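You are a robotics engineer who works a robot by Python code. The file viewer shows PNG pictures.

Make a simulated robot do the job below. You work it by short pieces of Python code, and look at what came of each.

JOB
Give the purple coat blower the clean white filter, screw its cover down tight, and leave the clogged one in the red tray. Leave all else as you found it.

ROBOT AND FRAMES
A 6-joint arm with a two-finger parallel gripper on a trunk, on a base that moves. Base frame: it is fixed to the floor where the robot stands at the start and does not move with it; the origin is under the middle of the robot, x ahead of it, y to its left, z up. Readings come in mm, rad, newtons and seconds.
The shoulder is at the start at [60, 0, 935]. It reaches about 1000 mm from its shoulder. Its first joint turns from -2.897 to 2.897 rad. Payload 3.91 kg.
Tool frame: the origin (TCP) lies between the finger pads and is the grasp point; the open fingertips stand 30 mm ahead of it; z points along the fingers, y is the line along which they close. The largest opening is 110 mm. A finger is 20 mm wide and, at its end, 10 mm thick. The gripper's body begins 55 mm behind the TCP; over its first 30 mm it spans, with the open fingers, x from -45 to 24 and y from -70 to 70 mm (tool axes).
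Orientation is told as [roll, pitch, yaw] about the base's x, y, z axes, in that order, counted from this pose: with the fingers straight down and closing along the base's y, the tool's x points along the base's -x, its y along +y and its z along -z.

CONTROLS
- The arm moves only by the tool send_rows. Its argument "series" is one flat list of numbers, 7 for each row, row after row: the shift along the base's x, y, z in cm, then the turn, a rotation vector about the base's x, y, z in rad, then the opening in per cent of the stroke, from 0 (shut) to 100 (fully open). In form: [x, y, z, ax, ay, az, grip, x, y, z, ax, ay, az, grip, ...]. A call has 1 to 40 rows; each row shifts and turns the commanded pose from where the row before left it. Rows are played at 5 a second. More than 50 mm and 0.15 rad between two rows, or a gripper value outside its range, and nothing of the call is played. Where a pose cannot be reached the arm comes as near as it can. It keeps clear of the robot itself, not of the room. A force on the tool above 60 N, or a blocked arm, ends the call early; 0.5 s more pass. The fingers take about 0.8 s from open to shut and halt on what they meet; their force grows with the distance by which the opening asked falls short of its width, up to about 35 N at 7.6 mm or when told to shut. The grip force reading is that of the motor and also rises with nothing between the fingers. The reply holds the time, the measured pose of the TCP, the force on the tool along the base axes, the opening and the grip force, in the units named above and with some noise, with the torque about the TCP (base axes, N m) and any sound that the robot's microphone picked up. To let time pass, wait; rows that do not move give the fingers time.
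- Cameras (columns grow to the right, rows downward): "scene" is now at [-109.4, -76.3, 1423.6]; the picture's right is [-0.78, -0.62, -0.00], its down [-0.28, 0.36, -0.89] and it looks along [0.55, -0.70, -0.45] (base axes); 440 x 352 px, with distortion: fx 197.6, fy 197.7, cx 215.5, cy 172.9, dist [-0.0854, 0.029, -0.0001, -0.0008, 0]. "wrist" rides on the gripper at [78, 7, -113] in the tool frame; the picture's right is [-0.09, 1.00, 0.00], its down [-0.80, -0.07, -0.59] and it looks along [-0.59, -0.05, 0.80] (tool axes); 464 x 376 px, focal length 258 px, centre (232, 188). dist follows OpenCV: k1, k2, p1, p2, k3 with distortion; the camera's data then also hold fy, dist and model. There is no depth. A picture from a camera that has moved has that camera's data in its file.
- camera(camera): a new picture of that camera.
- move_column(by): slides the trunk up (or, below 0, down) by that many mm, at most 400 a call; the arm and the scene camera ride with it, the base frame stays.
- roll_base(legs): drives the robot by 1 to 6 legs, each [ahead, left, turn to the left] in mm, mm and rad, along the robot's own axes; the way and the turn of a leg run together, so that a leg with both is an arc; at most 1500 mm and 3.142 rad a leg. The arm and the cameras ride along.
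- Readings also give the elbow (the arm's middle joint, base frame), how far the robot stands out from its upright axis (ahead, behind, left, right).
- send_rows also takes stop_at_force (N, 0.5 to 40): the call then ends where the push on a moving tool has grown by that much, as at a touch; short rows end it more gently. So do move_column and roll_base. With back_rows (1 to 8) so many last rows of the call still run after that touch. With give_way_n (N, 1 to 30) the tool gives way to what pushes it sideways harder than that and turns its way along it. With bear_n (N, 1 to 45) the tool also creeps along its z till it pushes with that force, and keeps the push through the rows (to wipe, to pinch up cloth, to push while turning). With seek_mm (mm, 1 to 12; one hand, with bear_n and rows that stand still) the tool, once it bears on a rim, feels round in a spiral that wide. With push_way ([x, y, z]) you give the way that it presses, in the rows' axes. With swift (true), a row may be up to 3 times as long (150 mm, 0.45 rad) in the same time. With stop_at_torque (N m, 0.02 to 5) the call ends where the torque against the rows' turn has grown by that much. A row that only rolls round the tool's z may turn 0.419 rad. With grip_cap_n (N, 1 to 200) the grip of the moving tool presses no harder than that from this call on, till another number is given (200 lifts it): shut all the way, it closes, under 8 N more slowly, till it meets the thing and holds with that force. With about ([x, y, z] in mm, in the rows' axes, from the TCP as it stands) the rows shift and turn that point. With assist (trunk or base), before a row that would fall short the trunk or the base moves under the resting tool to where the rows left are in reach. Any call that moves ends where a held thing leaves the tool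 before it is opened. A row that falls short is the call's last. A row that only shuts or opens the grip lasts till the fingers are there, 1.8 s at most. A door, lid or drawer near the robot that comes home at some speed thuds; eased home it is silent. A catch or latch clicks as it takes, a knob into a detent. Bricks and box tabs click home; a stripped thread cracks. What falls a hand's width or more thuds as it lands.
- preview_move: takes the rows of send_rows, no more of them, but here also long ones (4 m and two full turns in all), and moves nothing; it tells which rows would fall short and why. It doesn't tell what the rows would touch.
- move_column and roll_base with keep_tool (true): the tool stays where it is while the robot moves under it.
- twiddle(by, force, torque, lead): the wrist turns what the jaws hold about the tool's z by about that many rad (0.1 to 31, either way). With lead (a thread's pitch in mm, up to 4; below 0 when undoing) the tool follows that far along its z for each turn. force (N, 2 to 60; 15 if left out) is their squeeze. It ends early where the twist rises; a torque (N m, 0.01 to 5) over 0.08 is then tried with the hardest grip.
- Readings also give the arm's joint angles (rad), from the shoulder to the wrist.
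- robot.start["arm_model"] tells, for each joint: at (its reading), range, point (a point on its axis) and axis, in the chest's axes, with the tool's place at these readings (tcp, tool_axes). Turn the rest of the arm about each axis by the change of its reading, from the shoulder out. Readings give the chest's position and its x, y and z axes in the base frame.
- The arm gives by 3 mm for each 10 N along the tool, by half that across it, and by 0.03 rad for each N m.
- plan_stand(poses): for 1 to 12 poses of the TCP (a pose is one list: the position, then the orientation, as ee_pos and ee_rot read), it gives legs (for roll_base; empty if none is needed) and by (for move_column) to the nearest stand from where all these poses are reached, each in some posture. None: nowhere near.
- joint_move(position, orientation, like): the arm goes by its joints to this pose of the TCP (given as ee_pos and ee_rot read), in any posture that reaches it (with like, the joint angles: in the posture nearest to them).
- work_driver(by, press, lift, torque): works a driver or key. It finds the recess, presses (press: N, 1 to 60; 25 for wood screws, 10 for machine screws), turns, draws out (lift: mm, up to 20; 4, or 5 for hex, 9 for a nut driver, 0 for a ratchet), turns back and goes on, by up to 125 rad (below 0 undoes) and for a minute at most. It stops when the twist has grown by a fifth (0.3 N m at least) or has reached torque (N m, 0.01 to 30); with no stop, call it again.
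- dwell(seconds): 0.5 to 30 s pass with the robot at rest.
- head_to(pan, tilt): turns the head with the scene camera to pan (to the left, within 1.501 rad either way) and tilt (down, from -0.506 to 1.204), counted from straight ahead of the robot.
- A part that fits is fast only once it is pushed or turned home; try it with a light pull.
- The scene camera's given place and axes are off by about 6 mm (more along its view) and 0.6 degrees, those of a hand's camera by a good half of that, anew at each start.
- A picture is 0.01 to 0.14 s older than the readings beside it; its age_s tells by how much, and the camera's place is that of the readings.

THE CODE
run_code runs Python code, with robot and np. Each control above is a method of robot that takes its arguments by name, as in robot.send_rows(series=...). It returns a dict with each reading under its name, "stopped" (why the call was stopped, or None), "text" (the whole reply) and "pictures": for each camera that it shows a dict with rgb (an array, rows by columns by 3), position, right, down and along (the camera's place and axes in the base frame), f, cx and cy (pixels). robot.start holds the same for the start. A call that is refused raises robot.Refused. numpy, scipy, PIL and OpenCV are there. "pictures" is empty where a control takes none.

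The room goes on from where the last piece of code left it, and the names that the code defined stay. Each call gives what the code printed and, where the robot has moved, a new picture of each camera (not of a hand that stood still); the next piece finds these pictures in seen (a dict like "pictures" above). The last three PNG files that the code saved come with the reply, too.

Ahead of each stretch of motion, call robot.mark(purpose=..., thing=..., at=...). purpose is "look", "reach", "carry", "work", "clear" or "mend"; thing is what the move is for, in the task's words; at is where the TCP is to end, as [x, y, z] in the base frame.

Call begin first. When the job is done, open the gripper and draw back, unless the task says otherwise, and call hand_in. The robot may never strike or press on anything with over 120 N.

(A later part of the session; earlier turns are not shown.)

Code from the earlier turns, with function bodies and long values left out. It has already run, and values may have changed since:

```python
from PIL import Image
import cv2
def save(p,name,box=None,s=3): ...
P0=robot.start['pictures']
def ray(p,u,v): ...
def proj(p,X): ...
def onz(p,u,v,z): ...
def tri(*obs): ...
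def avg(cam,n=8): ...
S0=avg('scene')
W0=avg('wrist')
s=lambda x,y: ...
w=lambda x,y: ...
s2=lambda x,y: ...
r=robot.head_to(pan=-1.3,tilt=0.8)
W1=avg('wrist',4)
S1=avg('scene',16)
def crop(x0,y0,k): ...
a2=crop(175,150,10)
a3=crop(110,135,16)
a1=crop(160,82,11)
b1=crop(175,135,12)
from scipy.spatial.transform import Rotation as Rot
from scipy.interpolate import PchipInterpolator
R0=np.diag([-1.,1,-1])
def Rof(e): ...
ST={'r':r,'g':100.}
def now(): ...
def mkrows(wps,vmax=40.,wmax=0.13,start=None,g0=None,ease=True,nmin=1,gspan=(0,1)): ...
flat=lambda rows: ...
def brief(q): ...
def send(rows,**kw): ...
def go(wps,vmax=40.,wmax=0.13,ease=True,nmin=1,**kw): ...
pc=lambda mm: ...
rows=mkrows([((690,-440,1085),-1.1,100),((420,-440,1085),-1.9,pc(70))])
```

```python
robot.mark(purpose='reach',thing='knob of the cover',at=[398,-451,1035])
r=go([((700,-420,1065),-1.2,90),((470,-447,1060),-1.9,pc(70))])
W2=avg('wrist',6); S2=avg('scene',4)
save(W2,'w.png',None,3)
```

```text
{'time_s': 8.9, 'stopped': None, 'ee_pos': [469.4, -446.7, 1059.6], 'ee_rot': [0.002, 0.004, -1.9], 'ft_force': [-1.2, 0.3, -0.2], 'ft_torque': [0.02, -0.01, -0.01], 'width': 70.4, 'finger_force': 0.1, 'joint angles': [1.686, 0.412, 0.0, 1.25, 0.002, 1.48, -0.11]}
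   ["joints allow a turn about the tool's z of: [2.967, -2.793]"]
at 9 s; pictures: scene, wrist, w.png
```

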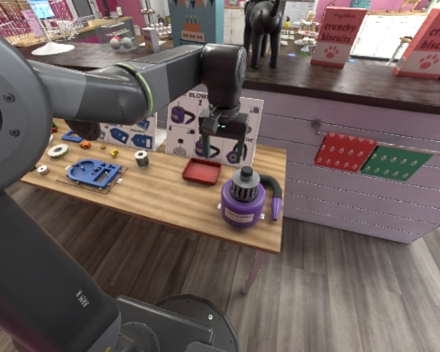

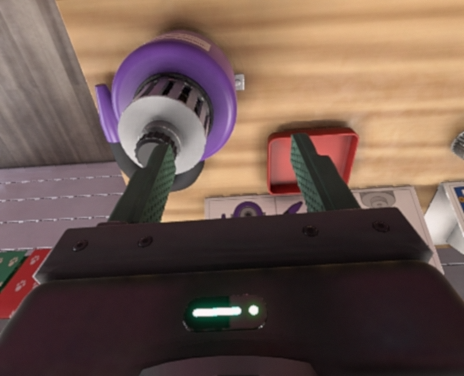

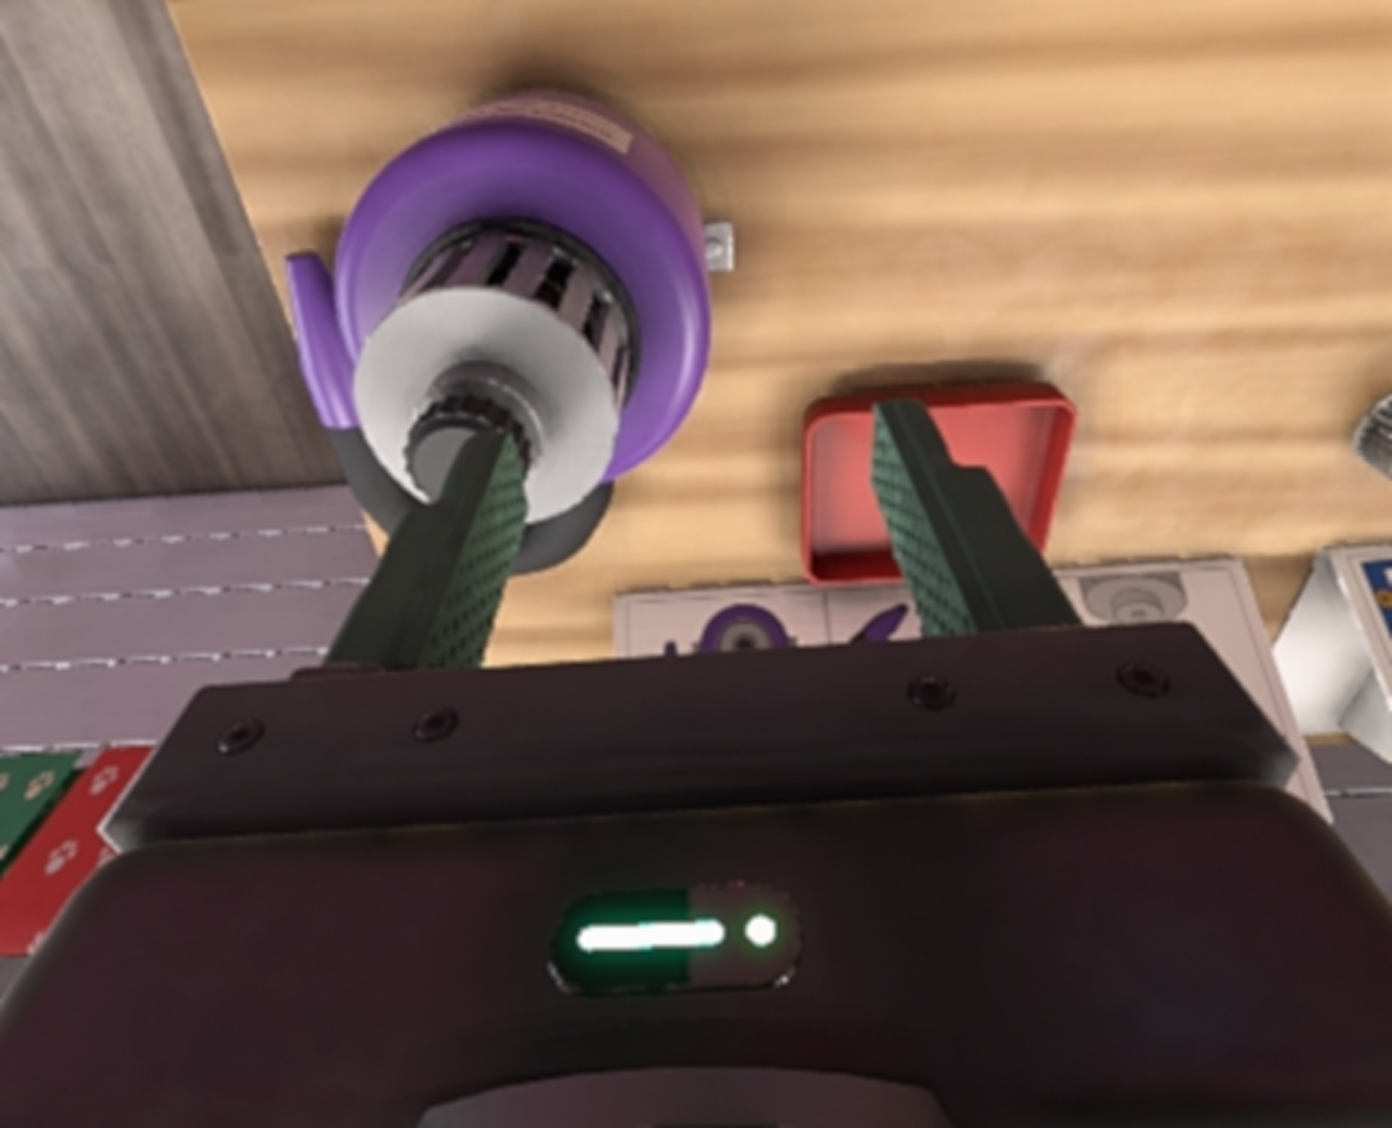

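```python
from scipy.optimize import least_squares
from scipy.ndimage import map_coordinates, gaussian_filter
def circ(c,rad,z,n=120,a0=0,a1=2*np.pi):
    t=np.linspace(a0,a1,n); return np.c_[c[0]+rad*np.cos(t),c[1]+rad*np.sin(t),np.full(n,z)]
def fitc(obs,x0,fixz=None,fixr=None):
    def res(x):
        z=x[3] if fixz is None else fixz; rr=x[2] if fixr is None else fixr
        out=[]
        for p,pts in obs:
            for u,v in pts:
                X=onz(p,u,v,z); out.append((np.hypot(X[0]-x[0],X[1]-x[1])-rr)*p['f']/np.linalg.norm(X-p['position']))
        return out
    q=least_squares(res,x0); return q.x,np.sqrt(np.mean(q.fun**2))
def over(p,curves,name,box=None,k=4,gam=1.0):
    a=p['rgb']; box=box or (0,0,a.shape[1],a.shape[0])
    a=a[box[1]:box[3],box[0]:box[2]]
    a=(255*(a/255.)**gam).astype(np.uint8)
    a=cv2.resize(np.ascontiguousarray(a),None,fx=k,fy=k,interpolation=cv2.INTER_CUBIC)
    cols=[(255,0,0),(0,255,0),(0,128,255),(255,255,0),(255,0,255),(0,255,255)]
    for i,C in enumerate(curves):
        uv=(proj(p,C)-np.array(box[:2])+.5)*k-.5
        for u,v in uv: cv2.circle(a,(int(round(u)),int(round(v))),1,cols[i%6],-1)
    Image.fromarray(a).save(name)
c3=crop(0,0,3); c5=crop(0,20,5)
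pW2=[c3(*q) for q in [(355,395),(380,325),(470,288),(560,318),(605,375),(618,430),(600,485),(545,518),(378,458)]]
pW0=[c5(*q) for q in [(20,622),(100,672),(170,750),(197,830),(180,895),(100,930),(20,925)]]
print(fitc([(W2,pW2),(W0,pW0)],[398,-451,42,952]))
for z in (945,950,955): print(fitc([(W2,pW2)],[398,-451,42,z],fixz=z))
over(W2,[circ((398,-451),42,952),circ((398,-451),17,985)],'w.png',(90,20,260,200),6,0.7)
```

```text
(array([ 394.6, -448.2,   41.8,  940.8]), np.float64(0.36170106756083636))
(array([ 396.5, -446.8,   41. ,  945. ]), np.float64(0.4268140986009554))
(array([ 398.8, -445.2,   40.1,  950. ]), np.float64(0.4268140987724176))
(array([ 401.1, -443.6,   39.2,  955. ]), np.float64(0.42681409864404923))
at 9 s; pictures: w.png
```

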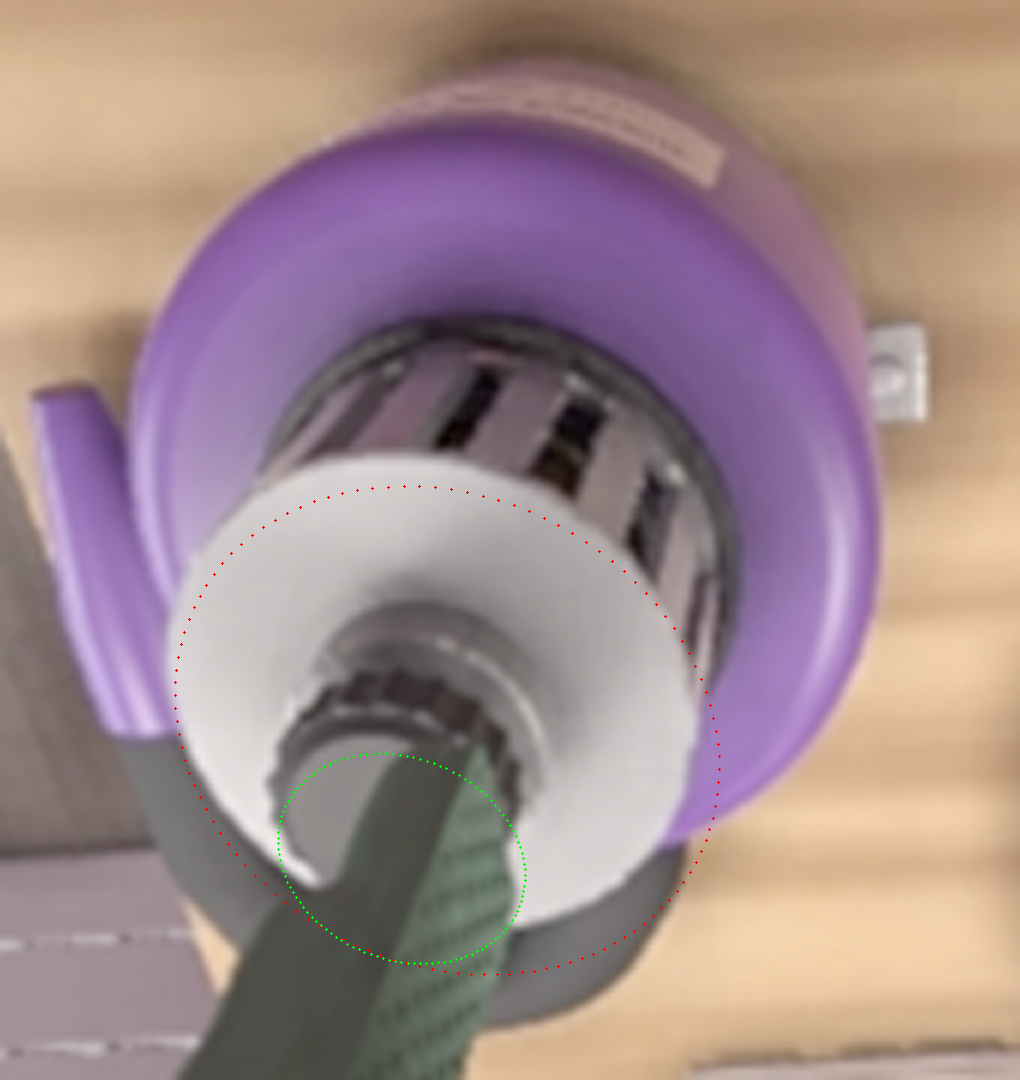

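```python
robot.mark(purpose='reach',thing='knob of the cover',at=[396,-447,1025])
r=go([((410,-447,1045),-1.9,None),((396,-447,1025),-1.9,pc(62))],vmax=30)
W3=avg('wrist',6); S3=avg('scene',6)
over(W3,[],'w.png',(130,0,330,220),5,0.7)
over(S3,[],'s.png',(215,130,285,230),10,0.8)
```

```text
{'time_s': 11.3, 'stopped': None, 'ee_pos': [396.0, -446.9, 1026.6], 'ee_rot': [0.003, -0.003, -1.9], 'ft_force': [-0.9, 1.2, -0.5], 'ft_torque': [0.0, 0.0, 0.03], 'width': 62.0, 'finger_force': 0.0, 'joint angles': [1.813, 0.524, 0.0, 1.185, 0.003, 1.428, -0.237]}
   ["joints allow a turn about the tool's z of: [3.142, -2.618]"]
at 11 s; pictures: scene, wrist, w.png, s.png
```

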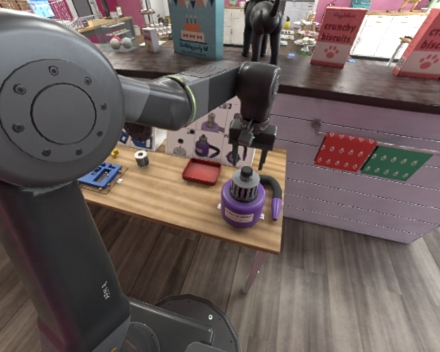

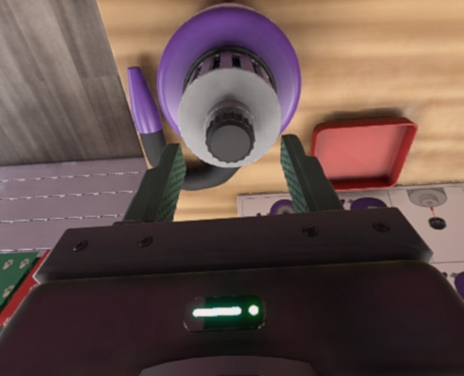

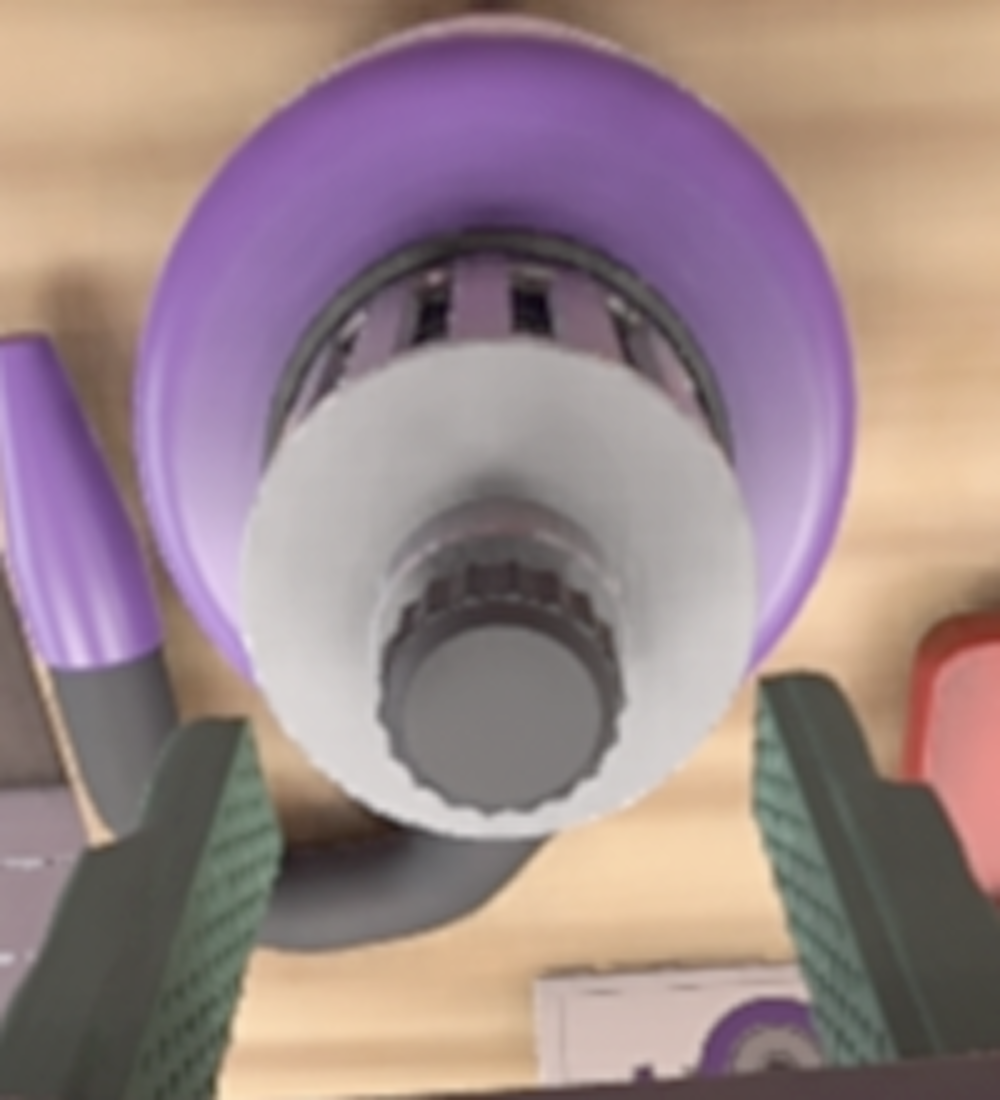

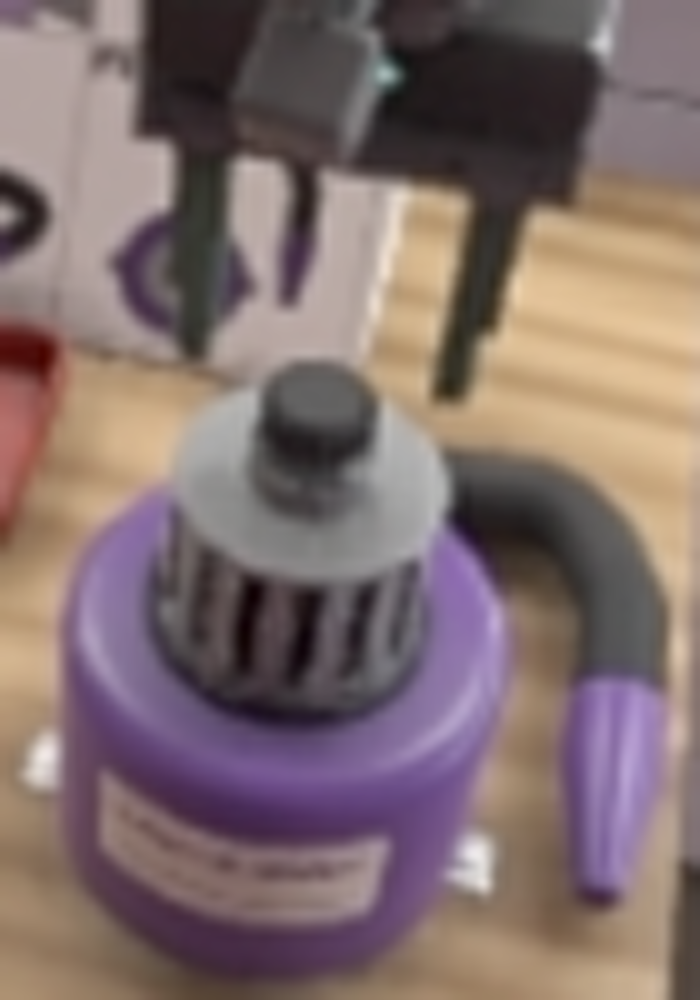

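```python
d5=crop(130,0,5); d6=crop(90,20,6)
pW3=[d5(*q) for q in [(243,590),(262,485),(340,385),(420,348),(490,338),(600,358),(690,420),(745,510),(759,600),(745,690),(690,765),(600,820),(500,838),(400,822),(300,750),(258,680)]]
pW2=[d6(*q) for q in [(167,640),(190,560),(260,488),(330,458),(400,452),(500,472),(580,515),(650,585),(690,670),(697,730),(680,820),(620,890),(540,922),(185,745),(235,825)]]
print(fitc([(W2,pW2),(W3,pW3)],[398,-451,42,952]))
# knob flat top
kW3=[d5(*q) for q in [(402,715),(425,657),(500,624),(575,655),(601,715),(580,775),(505,810),(430,780)]]
kW2=[d6(*q) for q in [(287,815),(305,765),(345,740),(395,738),(295,850)]]
print(fitc([(W2,kW2),(W3,kW3)],[398,-451,15,980]))
for z in (970,974,978,982): print(fitc([(W3,kW3)],[398,-451,15,z],fixz=z))
def toolpts(q,pts):
    R=Rof(q['ee_rot']).as_matrix()@R0
    return np.array(q['ee_pos'])+np.array(pts,float)@R.T
tips=toolpts(r,[[x,y,30] for y in(-31,31) for x in (10,-10)])
print((proj(W3,tips)-[130,0]+.5)*5-.5)
print((proj(S3,toolpts(r,[[0,-36,30],[0,36,30]]))-[215,130]+.5)*10-.5)
```

```text
(array([ 394.3, -448.6,   42.2,  940.7]), np.float64(0.5161311414648846))
(array([ 394.5, -449.1,   14.2,  976.2]), np.float64(0.39908175071478796))
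(array([ 393.1, -452.1,   14.7,  970. ]), np.float64(0.2360261998844071))
(array([ 394. , -450.3,   14.3,  974. ]), np.float64(0.2360262000872725))
(array([ 394.8, -448.4,   14. ,  978. ]), np.float64(0.23602619992641236))
(array([ 395.7, -446.6,   13.6,  982. ]), np.float64(0.23602619987871515))
[[247.1 723.8]
 [278.7 860.3]
 [754.4 683.3]
 [750.6 825.2]]
[[457.1 416.7]
 [208.4 367.5]]
at 11 s; pictures: none, as the robot has not moved
```

```python
AX=np.array([394.4,-448.8])
def rz(p,u,v,ax=None):
    """radius as function of z for pixel"""
    ax=AX if ax is None else ax
    return {z:round(float(np.linalg.norm(onz(p,u,v,z)[:2]-ax)),1) for z in range(936,980,4)}
for n,q in dict(bossbase=(500,497),bosstop=(500,530),knobbot=(500,563),knurltop=(500,597),bossL=(372,640),bossR=(633,620),knobL=(378,700),knobR=(625,700)).items(): print(n,rz(W3,*d5(*q)))
print({z:round(float(np.linalg.norm(onz(W3,*d5(495,228),z)[:2]-AX)),1) for z in range(860,900,4)})
print(fitc([(W3,[d5(*q) for q in [(265,455),(285,360),(340,285),(420,240),(495,228),(580,240),(660,290),(715,365),(733,440)]]),(W2,[d6(*q) for q in [(270,445),(320,372),(400,325),(480,314),(580,340),(660,395),(720,480),(742,570),(730,660)]])],[394,-448,48,880]))
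over(W3,[circ(AX,42.2,940.7),circ(AX,20,940.7),circ(AX,20,952),circ(AX,17,960),circ(AX,17,973)],'w.png',(170,60,290,180),9,0.7)
over(W2,[circ(AX,42.2,940.7),circ(AX,20,940.7),circ(AX,20,952),circ(AX,17,960),circ(AX,17,973)],'w2.png',(105,80,225,190),9,0.7)
```

```text
bossbase {936: 18.0, 940: 19.3, 944: 20.6, 948: 21.8, 952: 23.1, 956: 24.4, 960: 25.6, 964: 26.9, 968: 28.2, 972: 29.4, 976: 30.7}
bosstop {936: 12.8, 940: 14.2, 944: 15.6, 948: 16.9, 952: 18.3, 956: 19.7, 960: 21.0, 964: 22.4, 968: 23.8, 972: 25.2, 976: 26.5}
knobbot {936: 7.5, 940: 8.9, 944: 10.4, 948: 11.9, 952: 13.4, 956: 14.8, 960: 16.3, 964: 17.8, 968: 19.3, 972: 20.7, 976: 22.2}
knurltop {936: 1.8, 940: 3.3, 944: 4.9, 948: 6.5, 952: 8.1, 956: 9.7, 960: 11.3, 964: 12.9, 968: 14.4, 972: 16.0, 976: 17.6}
bossL {936: 22.4, 940: 21.6, 944: 20.9, 948: 20.3, 952: 19.9, 956: 19.6, 960: 19.5, 964: 19.6, 968: 19.8, 972: 20.2, 976: 20.7}
bossR {936: 22.0, 940: 21.5, 944: 21.1, 948: 20.9, 952: 20.8, 956: 20.8, 960: 20.9, 964: 21.3, 968: 21.7, 972: 22.2, 976: 22.9}
knobL {936: 27.1, 940: 25.6, 944: 24.1, 948: 22.8, 952: 21.5, 956: 20.4, 960: 19.4, 964: 18.5, 968: 17.8, 972: 17.4, 976: 17.2}
knobR {936: 27.2, 940: 25.7, 944: 24.3, 948: 22.9, 952: 21.7, 956: 20.6, 960: 19.6, 964: 18.8, 968: 18.2, 972: 17.8, 976: 17.6}
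{860: 45.1, 864: 45.6, 868: 46.2, 872: 46.7, 876: 47.2, 880: 47.8, 884: 48.3, 888: 48.8, 892: 49.4, 896: 49.9}
(array([ 394.5, -447.2,   46.7,  879.1]), np.float64(0.2228309390028412))
at 11 s; pictures: w.png, w2.png
```

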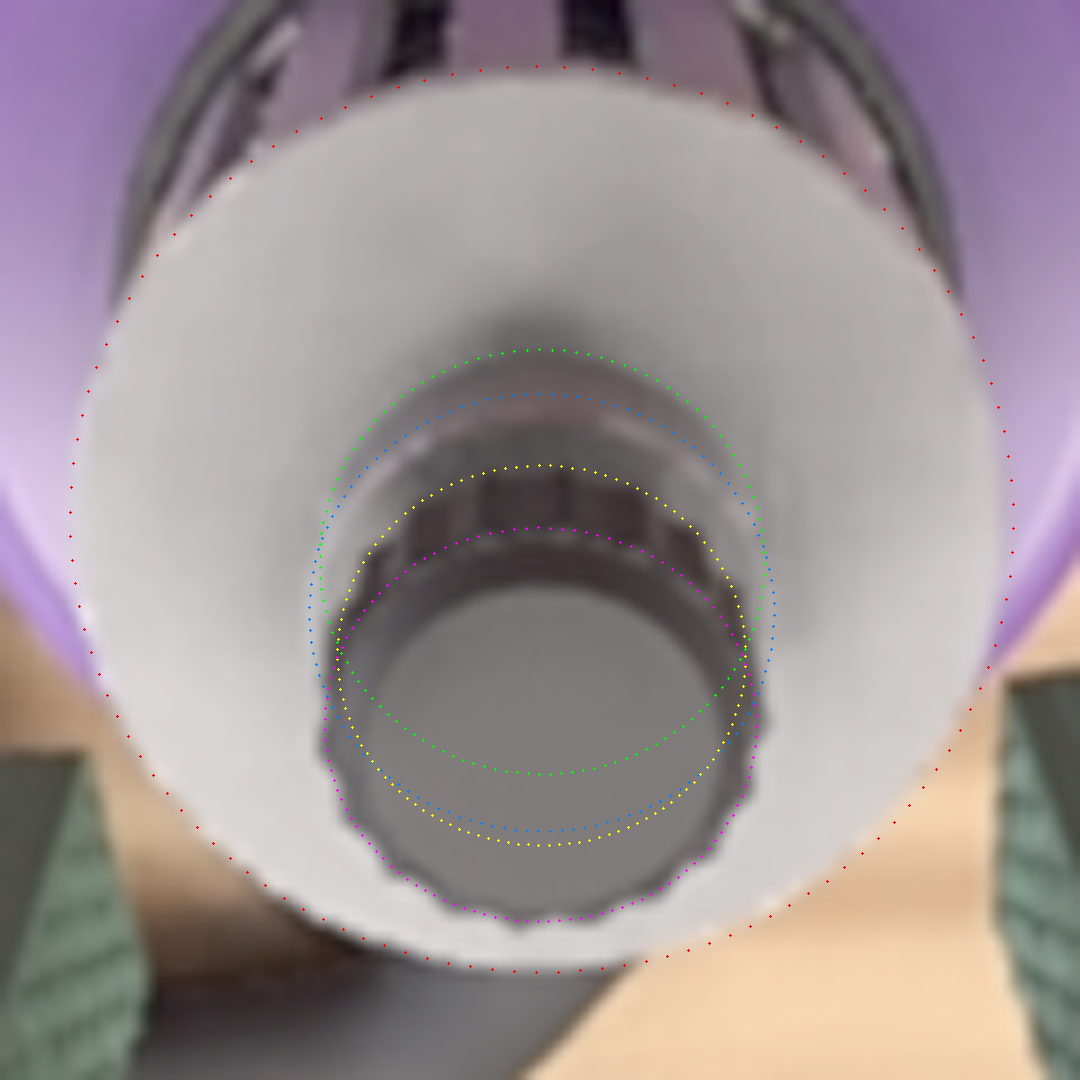

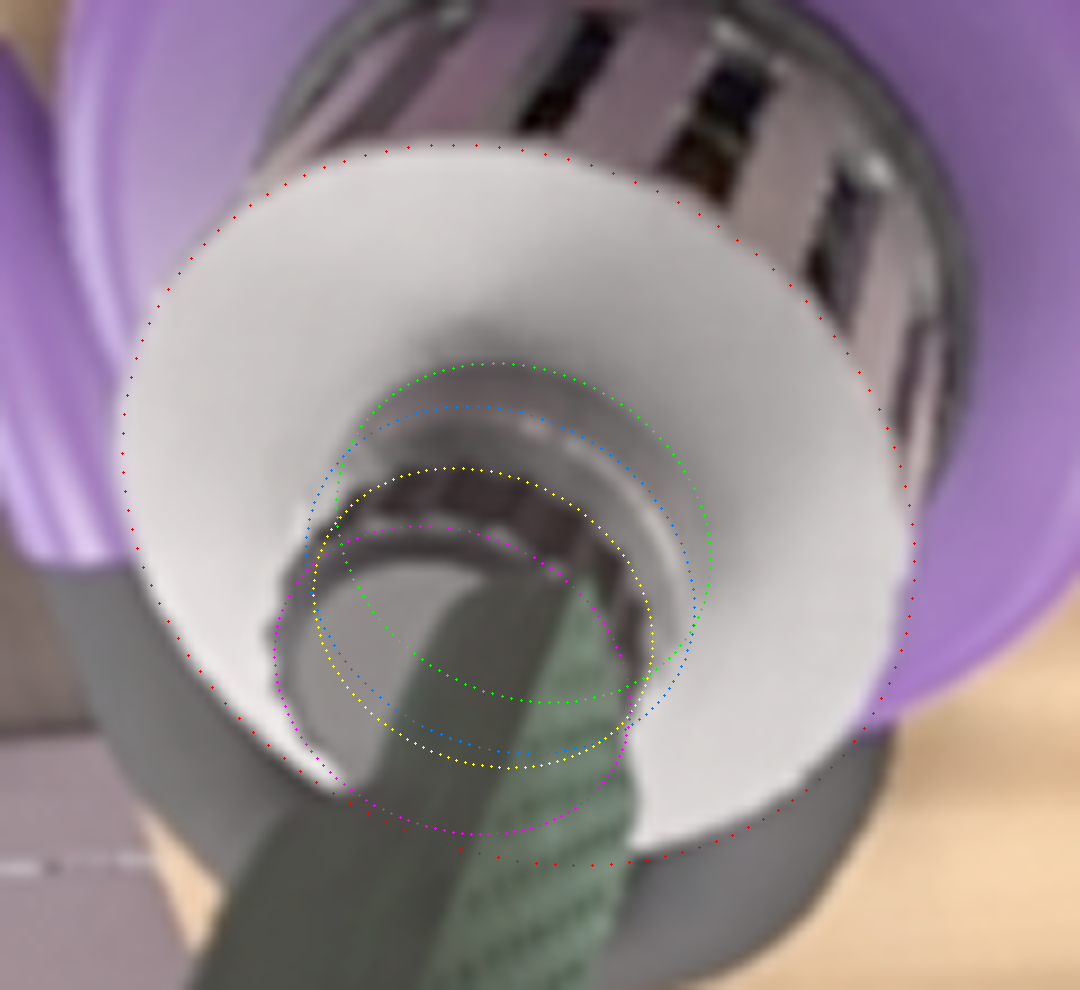

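```python
robot.mark(purpose='reach',thing='knob of the cover',at=[394.4,-448.8,992])
r=go([((394.4,-448.8,999),-3.45,pc(52))],vmax=20,wmax=0.145)
W4=avg('wrist',6); S4=avg('scene',6)
over(W4,[circ(AX,42.2,940.7),circ(AX,20,940.7),circ(AX,20,955),circ(AX,17.3,961),circ(AX,14.2,976.2)],'w.png',(160,70,300,210),8,0.7)
over(S4,[],'s.png',(215,130,285,230),10,0.8)
```

```text
{'time_s': 14.6, 'stopped': None, 'ee_pos': [394.6, -447.7, 998.4], 'ee_rot': [-0.006, 0.005, 2.831], 'ft_force': [-0.7, -0.4, 0.5], 'ft_torque': [0.02, -0.01, -0.02], 'width': 51.9, 'finger_force': 0.1, 'joint angles': [1.813, 0.555, 0.0, 1.222, 0.002, 1.37, 1.316]}
   ["joints allow a turn about the tool's z of: [1.571, -4.189]"]
at 15 s; pictures: scene, wrist, w.png, s.png
```

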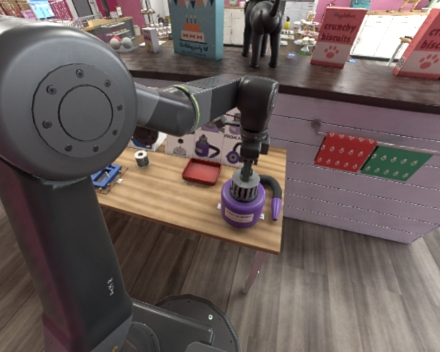

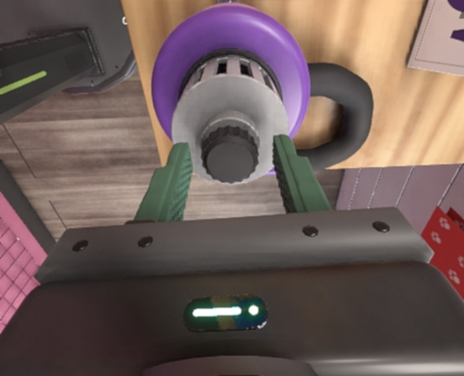

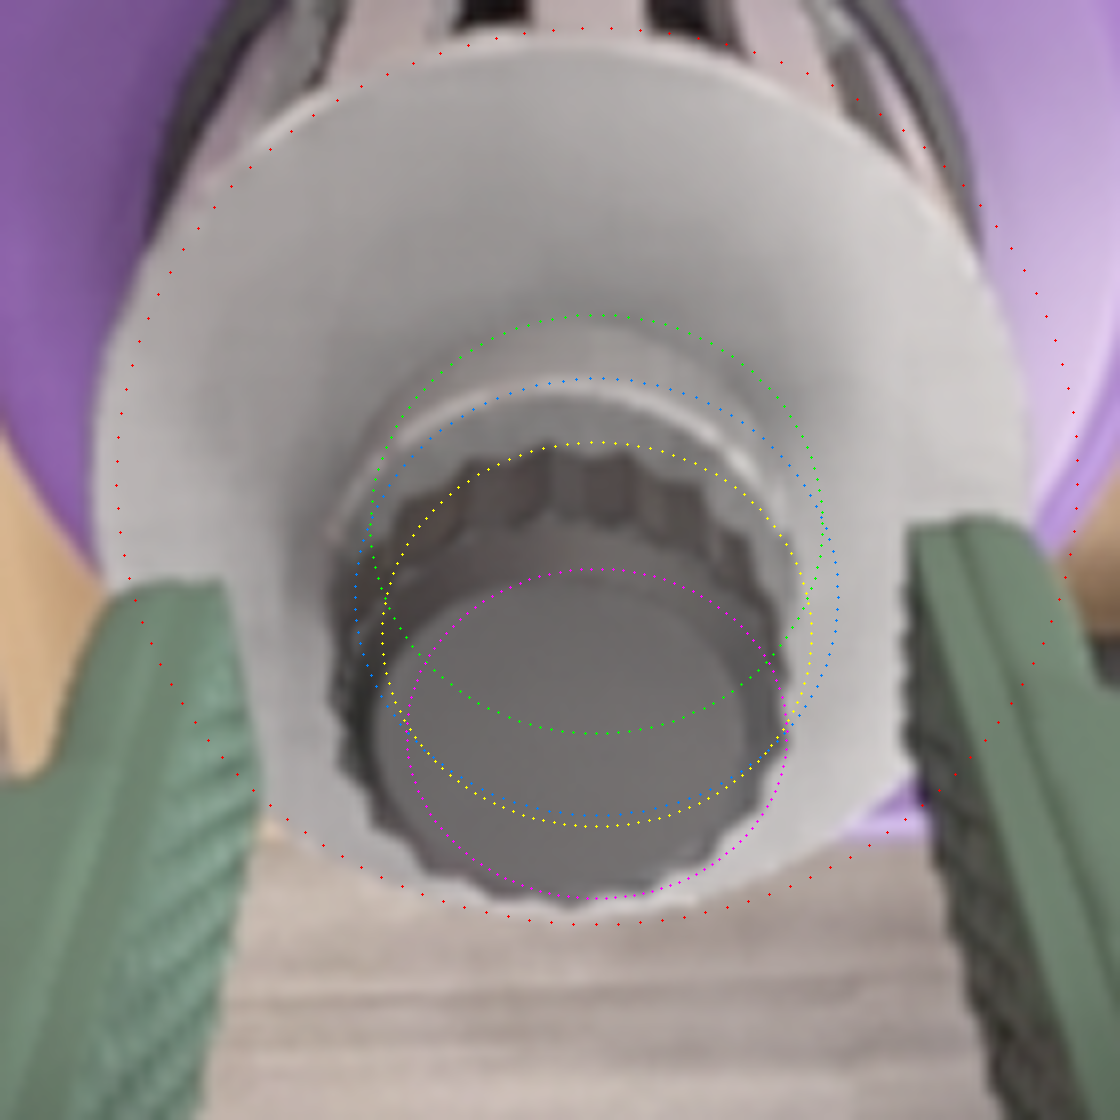

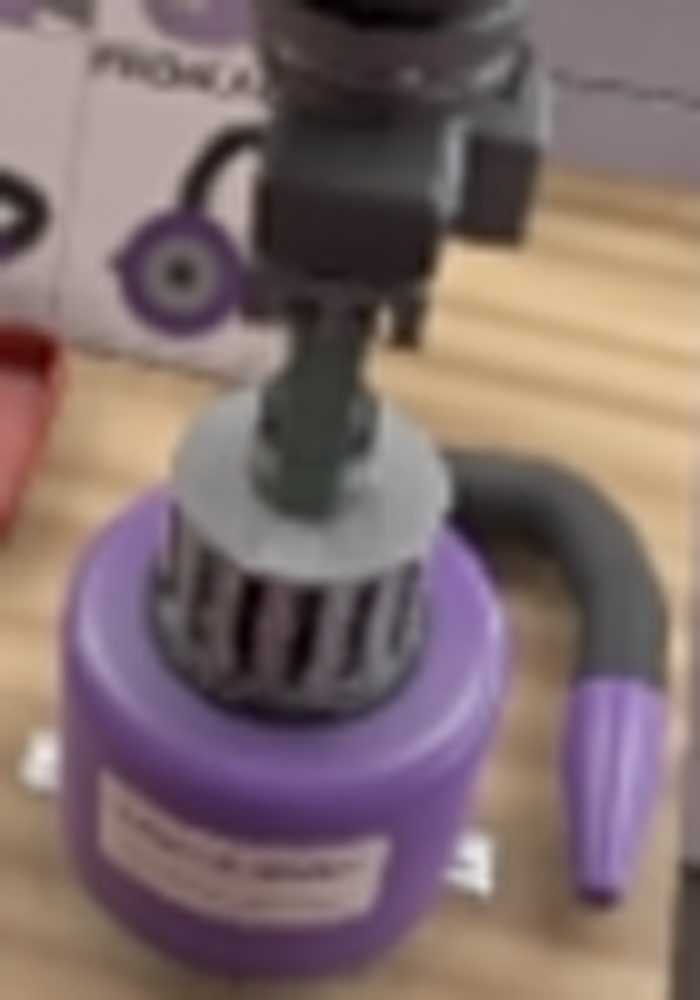

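```python
e8=crop(160,70,8); f9=crop(170,60,9); g9=crop(105,80,9)
pW4=[e8(*q) for q in [(93,480),(105,360),(160,235),(260,140),(400,65),(560,35),(720,65),(850,140),(960,245),(1020,370),(1032,470),(270,825),(400,885),(560,915),(720,890),(840,835)]]
kW4=[e8(*q) for q in [(375,740),(400,655),(470,598),(560,580),(660,605),(725,665),(746,740),(720,820),(560,897),(420,845)]]
pW3=[f9(*q) for q in [(76,540),(100,350),(190,210),(350,110),(540,75),(730,110),(890,215),(985,380),(1006,540),(985,690),(880,840),(720,940),(540,970),(360,940),(200,840),(105,690)]]
kW3=[f9(*q) for q in [(362,750),(385,665),(450,605),(540,582),(630,603),(700,665),(724,750),(700,830),(390,835)]]
pW2=[g9(*q) for q in [(120,450),(150,305),(240,205),(340,158),(450,143),(600,172),(720,232),(830,335),(895,460),(912,570),(890,680),(800,790),(660,855),(150,610),(240,725),(330,795)]]
kW2=[g9(*q) for q in [(298,670),(310,620),(350,580),(410,563),(470,567),(320,745)]]
CP=np.array([78,7,-113.])
def camframe(p):
    return np.array([p['right'],p['down'],p['along']],float)   # rows
# tool->camera rotation, from the start picture
Rt0=Rof(robot.start['ee_rot']).as_matrix()@R0
CT=camframe(P0['wrist'])@Rt0      # camera axes in tool frame (rows)
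CPt=Rt0.T@(P0['wrist']['position']-np.array(robot.start['ee_pos'])); print(CPt,CT.round(3).tolist())
def fix(p,x=None):
    x=CAL if x is None else x
    C=camframe(p); q=dict(p)
    q['position']=np.array(p['position'])+C.T@x[:3]
    C2=Rot.from_rotvec(x[3:6]).as_matrix()@C
    q['right'],q['down'],q['along']=C2
    return q
toolcam=dict(position=CPt,right=CT[0],down=CT[1],along=CT[2],f=258.,cx=232.,cy=188.)
tipobs=[(51.9,[e8(222,582),e8(262,795),e8(908,525),e8(905,745)]),(62.0,[f9(88,753),f9(150,975),f9(1005,682),f9(997,915)]),(110.1,[w(357,366),w(376,427),w(800,330),w(793,392)])]
def cres(p,pts,c,rr,z):
    o=[]
    for u,v in pts:
        X=onz(p,u,v,z); o.append((np.hypot(X[0]-c[0],X[1]-c[1])-rr)*p['f']/np.linalg.norm(X-p['position']))
    return o
def res(x):
    cal=x[:6]; c=x[6:8]; o=list(cal[:3]/2.)+list(cal[3:]/0.005)
    for i,(p,a,b) in enumerate([(W2,pW2,kW2),(W3,pW3,kW3),(W4,pW4,kW4)]):
        q=fix(p,cal); q['position']=q['position']+x[15+3*i:18+3*i]
        o+=list(np.array(cres(q,a,c,x[8],x[9])+cres(q,b,c,x[10],x[11]))/0.6)
    o+=list(x[15:24]/0.4)
    tc=fix(toolcam,cal)
    for wd,pts in tipobs:
        pr=proj(tc,[[sx*x[12],sy*(wd/2+x[14]),x[13]] for sy in(-1,1) for sx in (1,-1)])
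        o+=list((pr-np.array(pts)).ravel()/1.0)
    o+=[(x[12]-10)/1.5,(x[13]-30)/0.7,x[14]/0.5]
    return np.array(o)
q=least_squares(res,np.r_[np.zeros(6),AX,42,941,14,976,10,30,0,np.zeros(9)],x_scale=np.r_[1,1,1,.003,.003,.003,np.ones(18)])
with np.printoptions(precision=3): print(q.x, np.sqrt(np.mean(q.fun**2))); print(np.sqrt(np.diag(np.linalg.inv(q.jac.T@q.jac)))[:15])
CAL=q.x[:6].copy()
```

```text
[  79.9    7.7 -111.9] [[-0.088, 0.996, -0.0], [-0.802, -0.071, -0.594], [-0.591, -0.052, 0.805]]
[  -0.779    2.865   -4.706    0.001   -0.004   -0.004  395.831 -447.122
   41.413  948.379   13.82   983.518    9.411   30.655    0.774   -0.224
    0.126   -0.244    0.539    0.449   -0.635   -0.315   -0.576    0.879] 0.8551216808451838
[0.547 0.76  1.091 0.004 0.003 0.003 0.395 0.325 0.283 1.236 0.13  1.049
 0.214 0.669 0.268]
at 15 s; pictures: none, as the robot has not moved
```

```python
log=[(robot.start['ee_pos'],robot.start['ee_rot'],W0),([946.9,-330.1,1042.5],[-0.001,0,-0.323],W1),([469.4,-446.7,1059.6],[0.002,0.004,-1.9],W2),([396.0,-446.9,1026.6],[0.003,-0.003,-1.9],W3),(r['ee_pos'],r['ee_rot'],W4)]
with np.printoptions(precision=3):
  for p_,e_,W_ in log:
    Rt=Rof(e_).as_matrix()@R0
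    print(Rt.T@(W_['position']-np.array(p_)), Rot.from_matrix((camframe(W_)@Rt)@CT.T).as_rotvec())
qq=robot.camera(camera='wrist'); print(qq['text'])
for i in range(4):
    qq=robot.camera(camera='wrist'); print(qq['pictures']['wrist']['position'])
# scene: knob top vs fingertips
sc=crop(215,130,10)
print('scene tips pred',(proj(S3,toolpts(dict(ee_pos=[396.0,-446.9,1026.6],ee_rot=[0.003,-0.003,-1.9]),[[0,-36,30],[0,36,30]]))-[215,130]+.5)*10-.5)
for z in (976,983.5): print(z,(proj(S3,[395.8,-447.1,z])-[215,130]+.5)*10-.5)
print('tip',(proj(S4,toolpts(r,[[0,-31,30],[0,31,30]]))-[215,130]+.5)*10-.5)
```

```text
[  79.9      7.688 -111.908] [-0. -0.  0.]
[  79.383    7.694 -112.408] [ 0.    -0.002  0.001]
[  78.921    6.28  -112.073] [ 0.001 -0.001  0.001]
[  79.533    7.714 -113.516] [ 0.001 -0.001  0.001]
[  79.469    6.983 -110.948] [ 0.003  0.    -0.001]
taken
[ 467.4 -479.1 1109.7]
[ 467.4 -479.1 1109.7]
[ 467.4 -479.1 1109.7]
[ 467.4 -479.1 1109.7]
scene tips pred [[457.1 416.7]
 [208.4 367.5]]
976 [[324.3 441.5]]
983.5 [[327.2 423.7]]
tip [[308.4 534.2]
 [339.5 387.7]]
at 15 s; pictures: none, as the robot has not moved
```

```python
AX=np.array([395.8,-447.1])
robot.mark(purpose='reach',thing='knob of the cover',at=[395.8,-447.1,998])
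r=go([((395.8,-447.1,998),None,pc(44))],ease=False,nmin=2)
robot.mark(purpose='work',thing='knob of the cover',at=[395.8,-447.1,1001])
r=robot.twiddle(by=-9.4,force=20,torque=1.5,lead=-2.0); ST['r']=r; ST['g']=pc(r['width']); brief(r)
W5=fix(avg('wrist',6))
over(W5,[circ(AX,41.4,948.4),circ(AX,13.8,983.5)],'w.png',(160,70,300,210),8,0.7)
```

```text
{'time_s': 15.8, 'stopped': None, 'ee_pos': [397.0, -448.8, 997.1], 'ee_rot': [-0.007, -0.002, 2.83], 'ft_force': [0.1, -0.5, 0.1], 'ft_torque': [-0.02, 0.02, -0.01], 'width': 44.0, 'finger_force': 0.0, 'joint angles': [1.81, 0.555, 0.0, 1.225, -0.003, 1.367, 1.321]}
   ["joints allow a turn about the tool's z of: [1.571, -4.189]"]
{'time_s': 52.1, 'stopped': None, 'ee_pos': [396.8, -448.6, 1000.6], 'ee_rot': [-0.005, -0.001, -0.328], 'ft_force': [-0.3, 0.1, 0.7], 'ft_torque': [0.01, 0.01, -0.01], 'width': 53.9, 'finger_force': 0.0, 'joint angles': [1.812, 0.546, 0.0, 1.232, 0.002, 1.358, -1.806]}
   ['mean force: [-0.03, -0.33, -0.29]', 'fingers rolled: -9.407', 'strokes: 4']
at 52 s; pictures: scene, wrist, w.png
```

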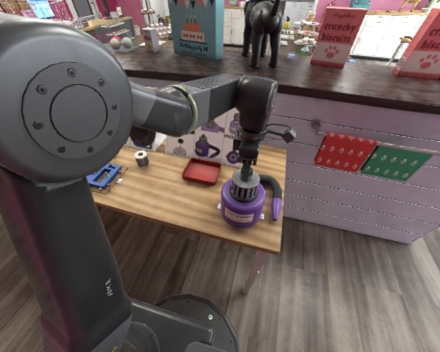

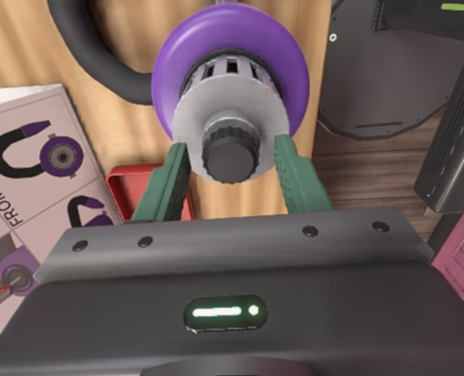

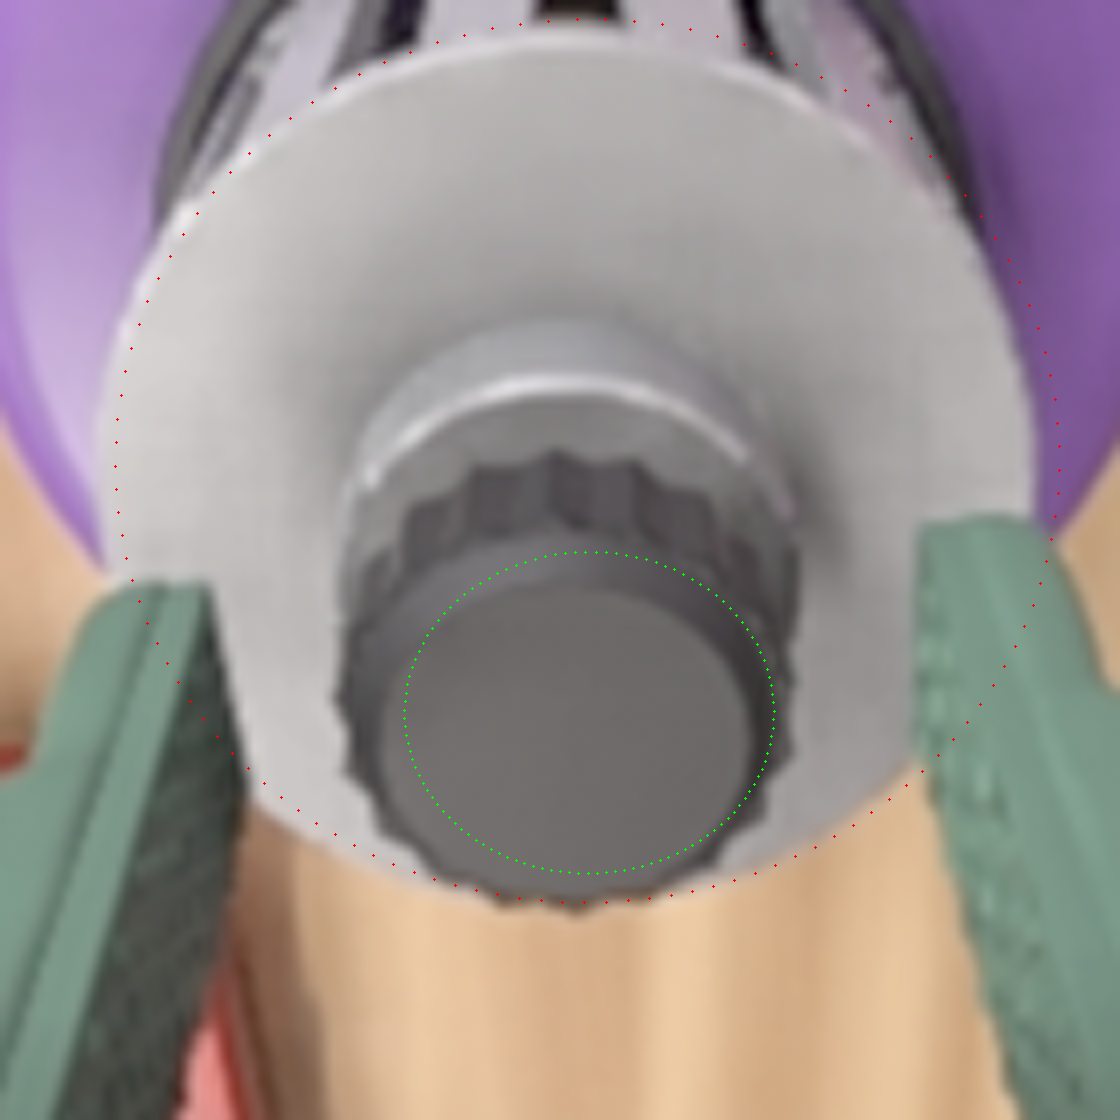

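```python
robot.mark(purpose='work',thing='knob of the cover',at=[396,-448,1008])
r=robot.twiddle(by=-25,force=15,lead=-2.0); ST['r']=r; ST['g']=pc(r['width']); brief(r)
W6=fix(avg('wrist',6)); S6=avg('scene',6)
over(W6,[circ(AX,41.4,948.4),circ(AX,13.8,983.5)],'w.png',(160,70,300,210),8,0.7)
over(S6,[],'s.png',(215,130,285,230),10,0.8)
```

```text
{'time_s': 122.6, 'stopped': 'it has come off its thread and is still held', 'ee_pos': [394.6, -448.3, 1008.7], 'ee_rot': [0.002, -0.007, 0.375], 'ft_force': [-0.1, -0.2, -1.1], 'ft_torque': [0.01, 0.03, 0.03], 'width': 35.2, 'finger_force': 12.7, 'joint angles': [1.815, 0.545, 0.0, 1.203, 0.003, 1.4, -2.513]}
   ['fingers rolled: -16.406', 'strokes: 6', 'stopped: it has come off its thread and is still held']
at 123 s; pictures: scene, wrist, w.png, s.png
```

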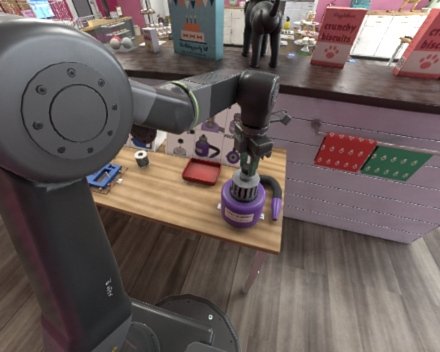

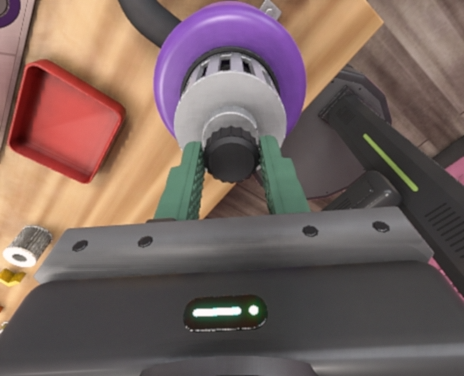

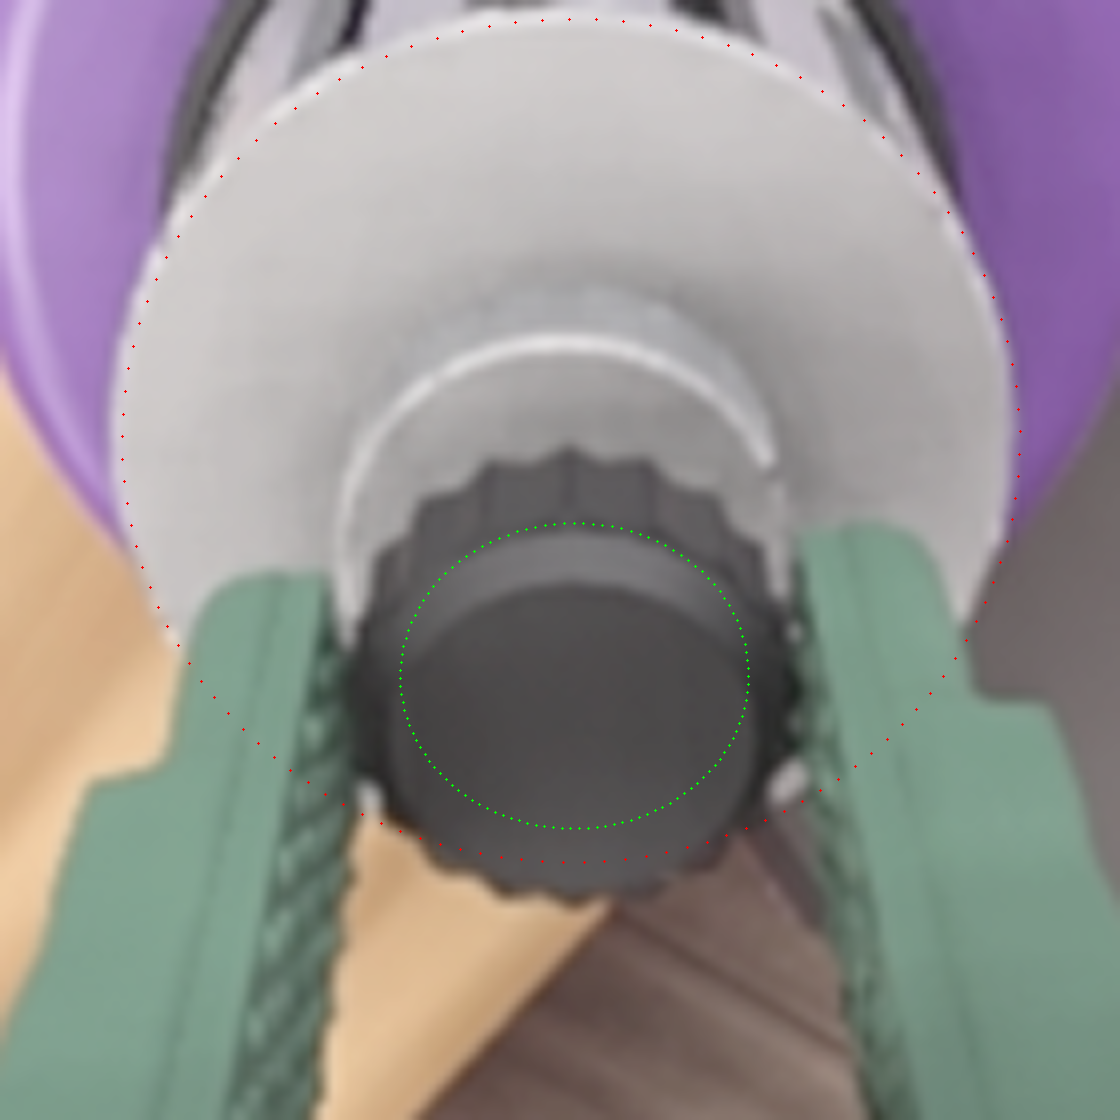

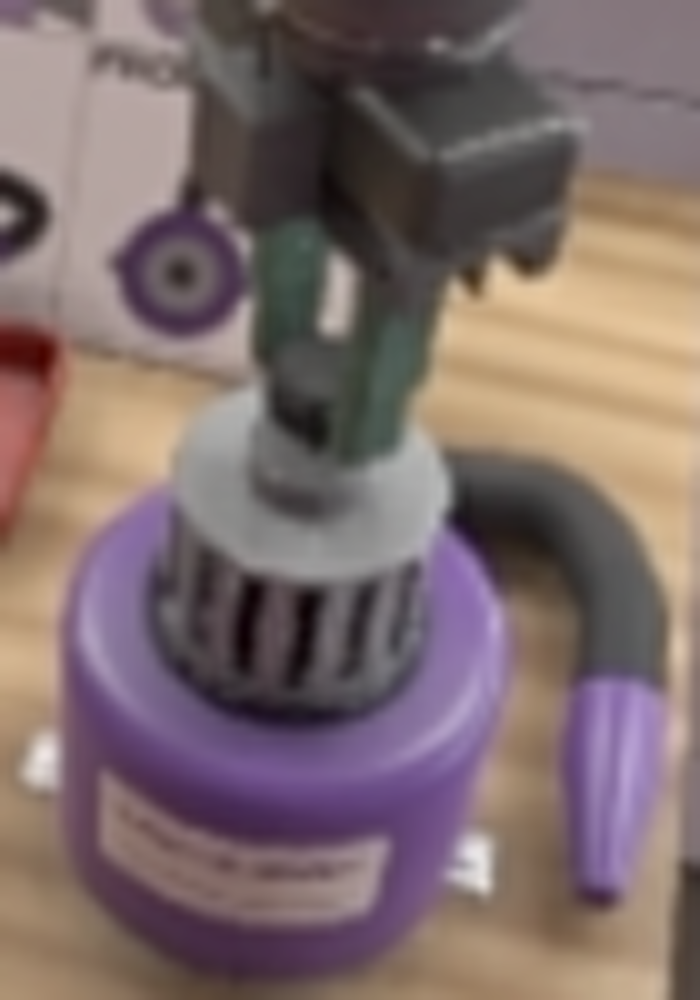

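```python
KOFF=dict(r)
def tab(u,v): return np.array([288,-289.])+u*np.array([0.945,-0.327])+v*np.array([-0.327,-0.945])
KP=tab(440,80); CPL=tab(335,105); print(KP,CPL)
ST['g']=0.
robot.mark(purpose='carry',thing='knob of the cover',at=[float(KP[0]),float(KP[1]),794])
p0=np.array(r['ee_pos'])
r=go([((p0[0],p0[1],1028),0.375,0),((440,-455,1045),0.15,0),((590,-488,975),-0.7,0),((KP[0],KP[1],850),-1.4,0),((KP[0],KP[1],812),-1.5,0)],vmax=38,wmax=0.14,grip_cap_n=25)
W7=fix(avg('wrist',4)); S7=avg('scene',8)
over(S7,[],'s.png',(160,140,290,240),8,0.8)
```

```text
[ 677.6 -508.5] [ 570.2 -497.8]
{'time_s': 126.7, 'stopped': None, 'ee_pos': [676.6, -507.9, 812.1], 'ee_rot': [0.001, 0.002, -1.498], 'ft_force': [0.4, -0.3, 0.2], 'ft_torque': [0.01, -0.01, 0.0], 'width': 34.9, 'finger_force': 20.2, 'joint angles': [1.227, 0.689, 0.0, 1.623, 0.0, 0.829, -0.051]}
   ["joints allow a turn about the tool's z of: [2.967, -2.967]"]
at 127 s; pictures: scene, wrist, s.png
```

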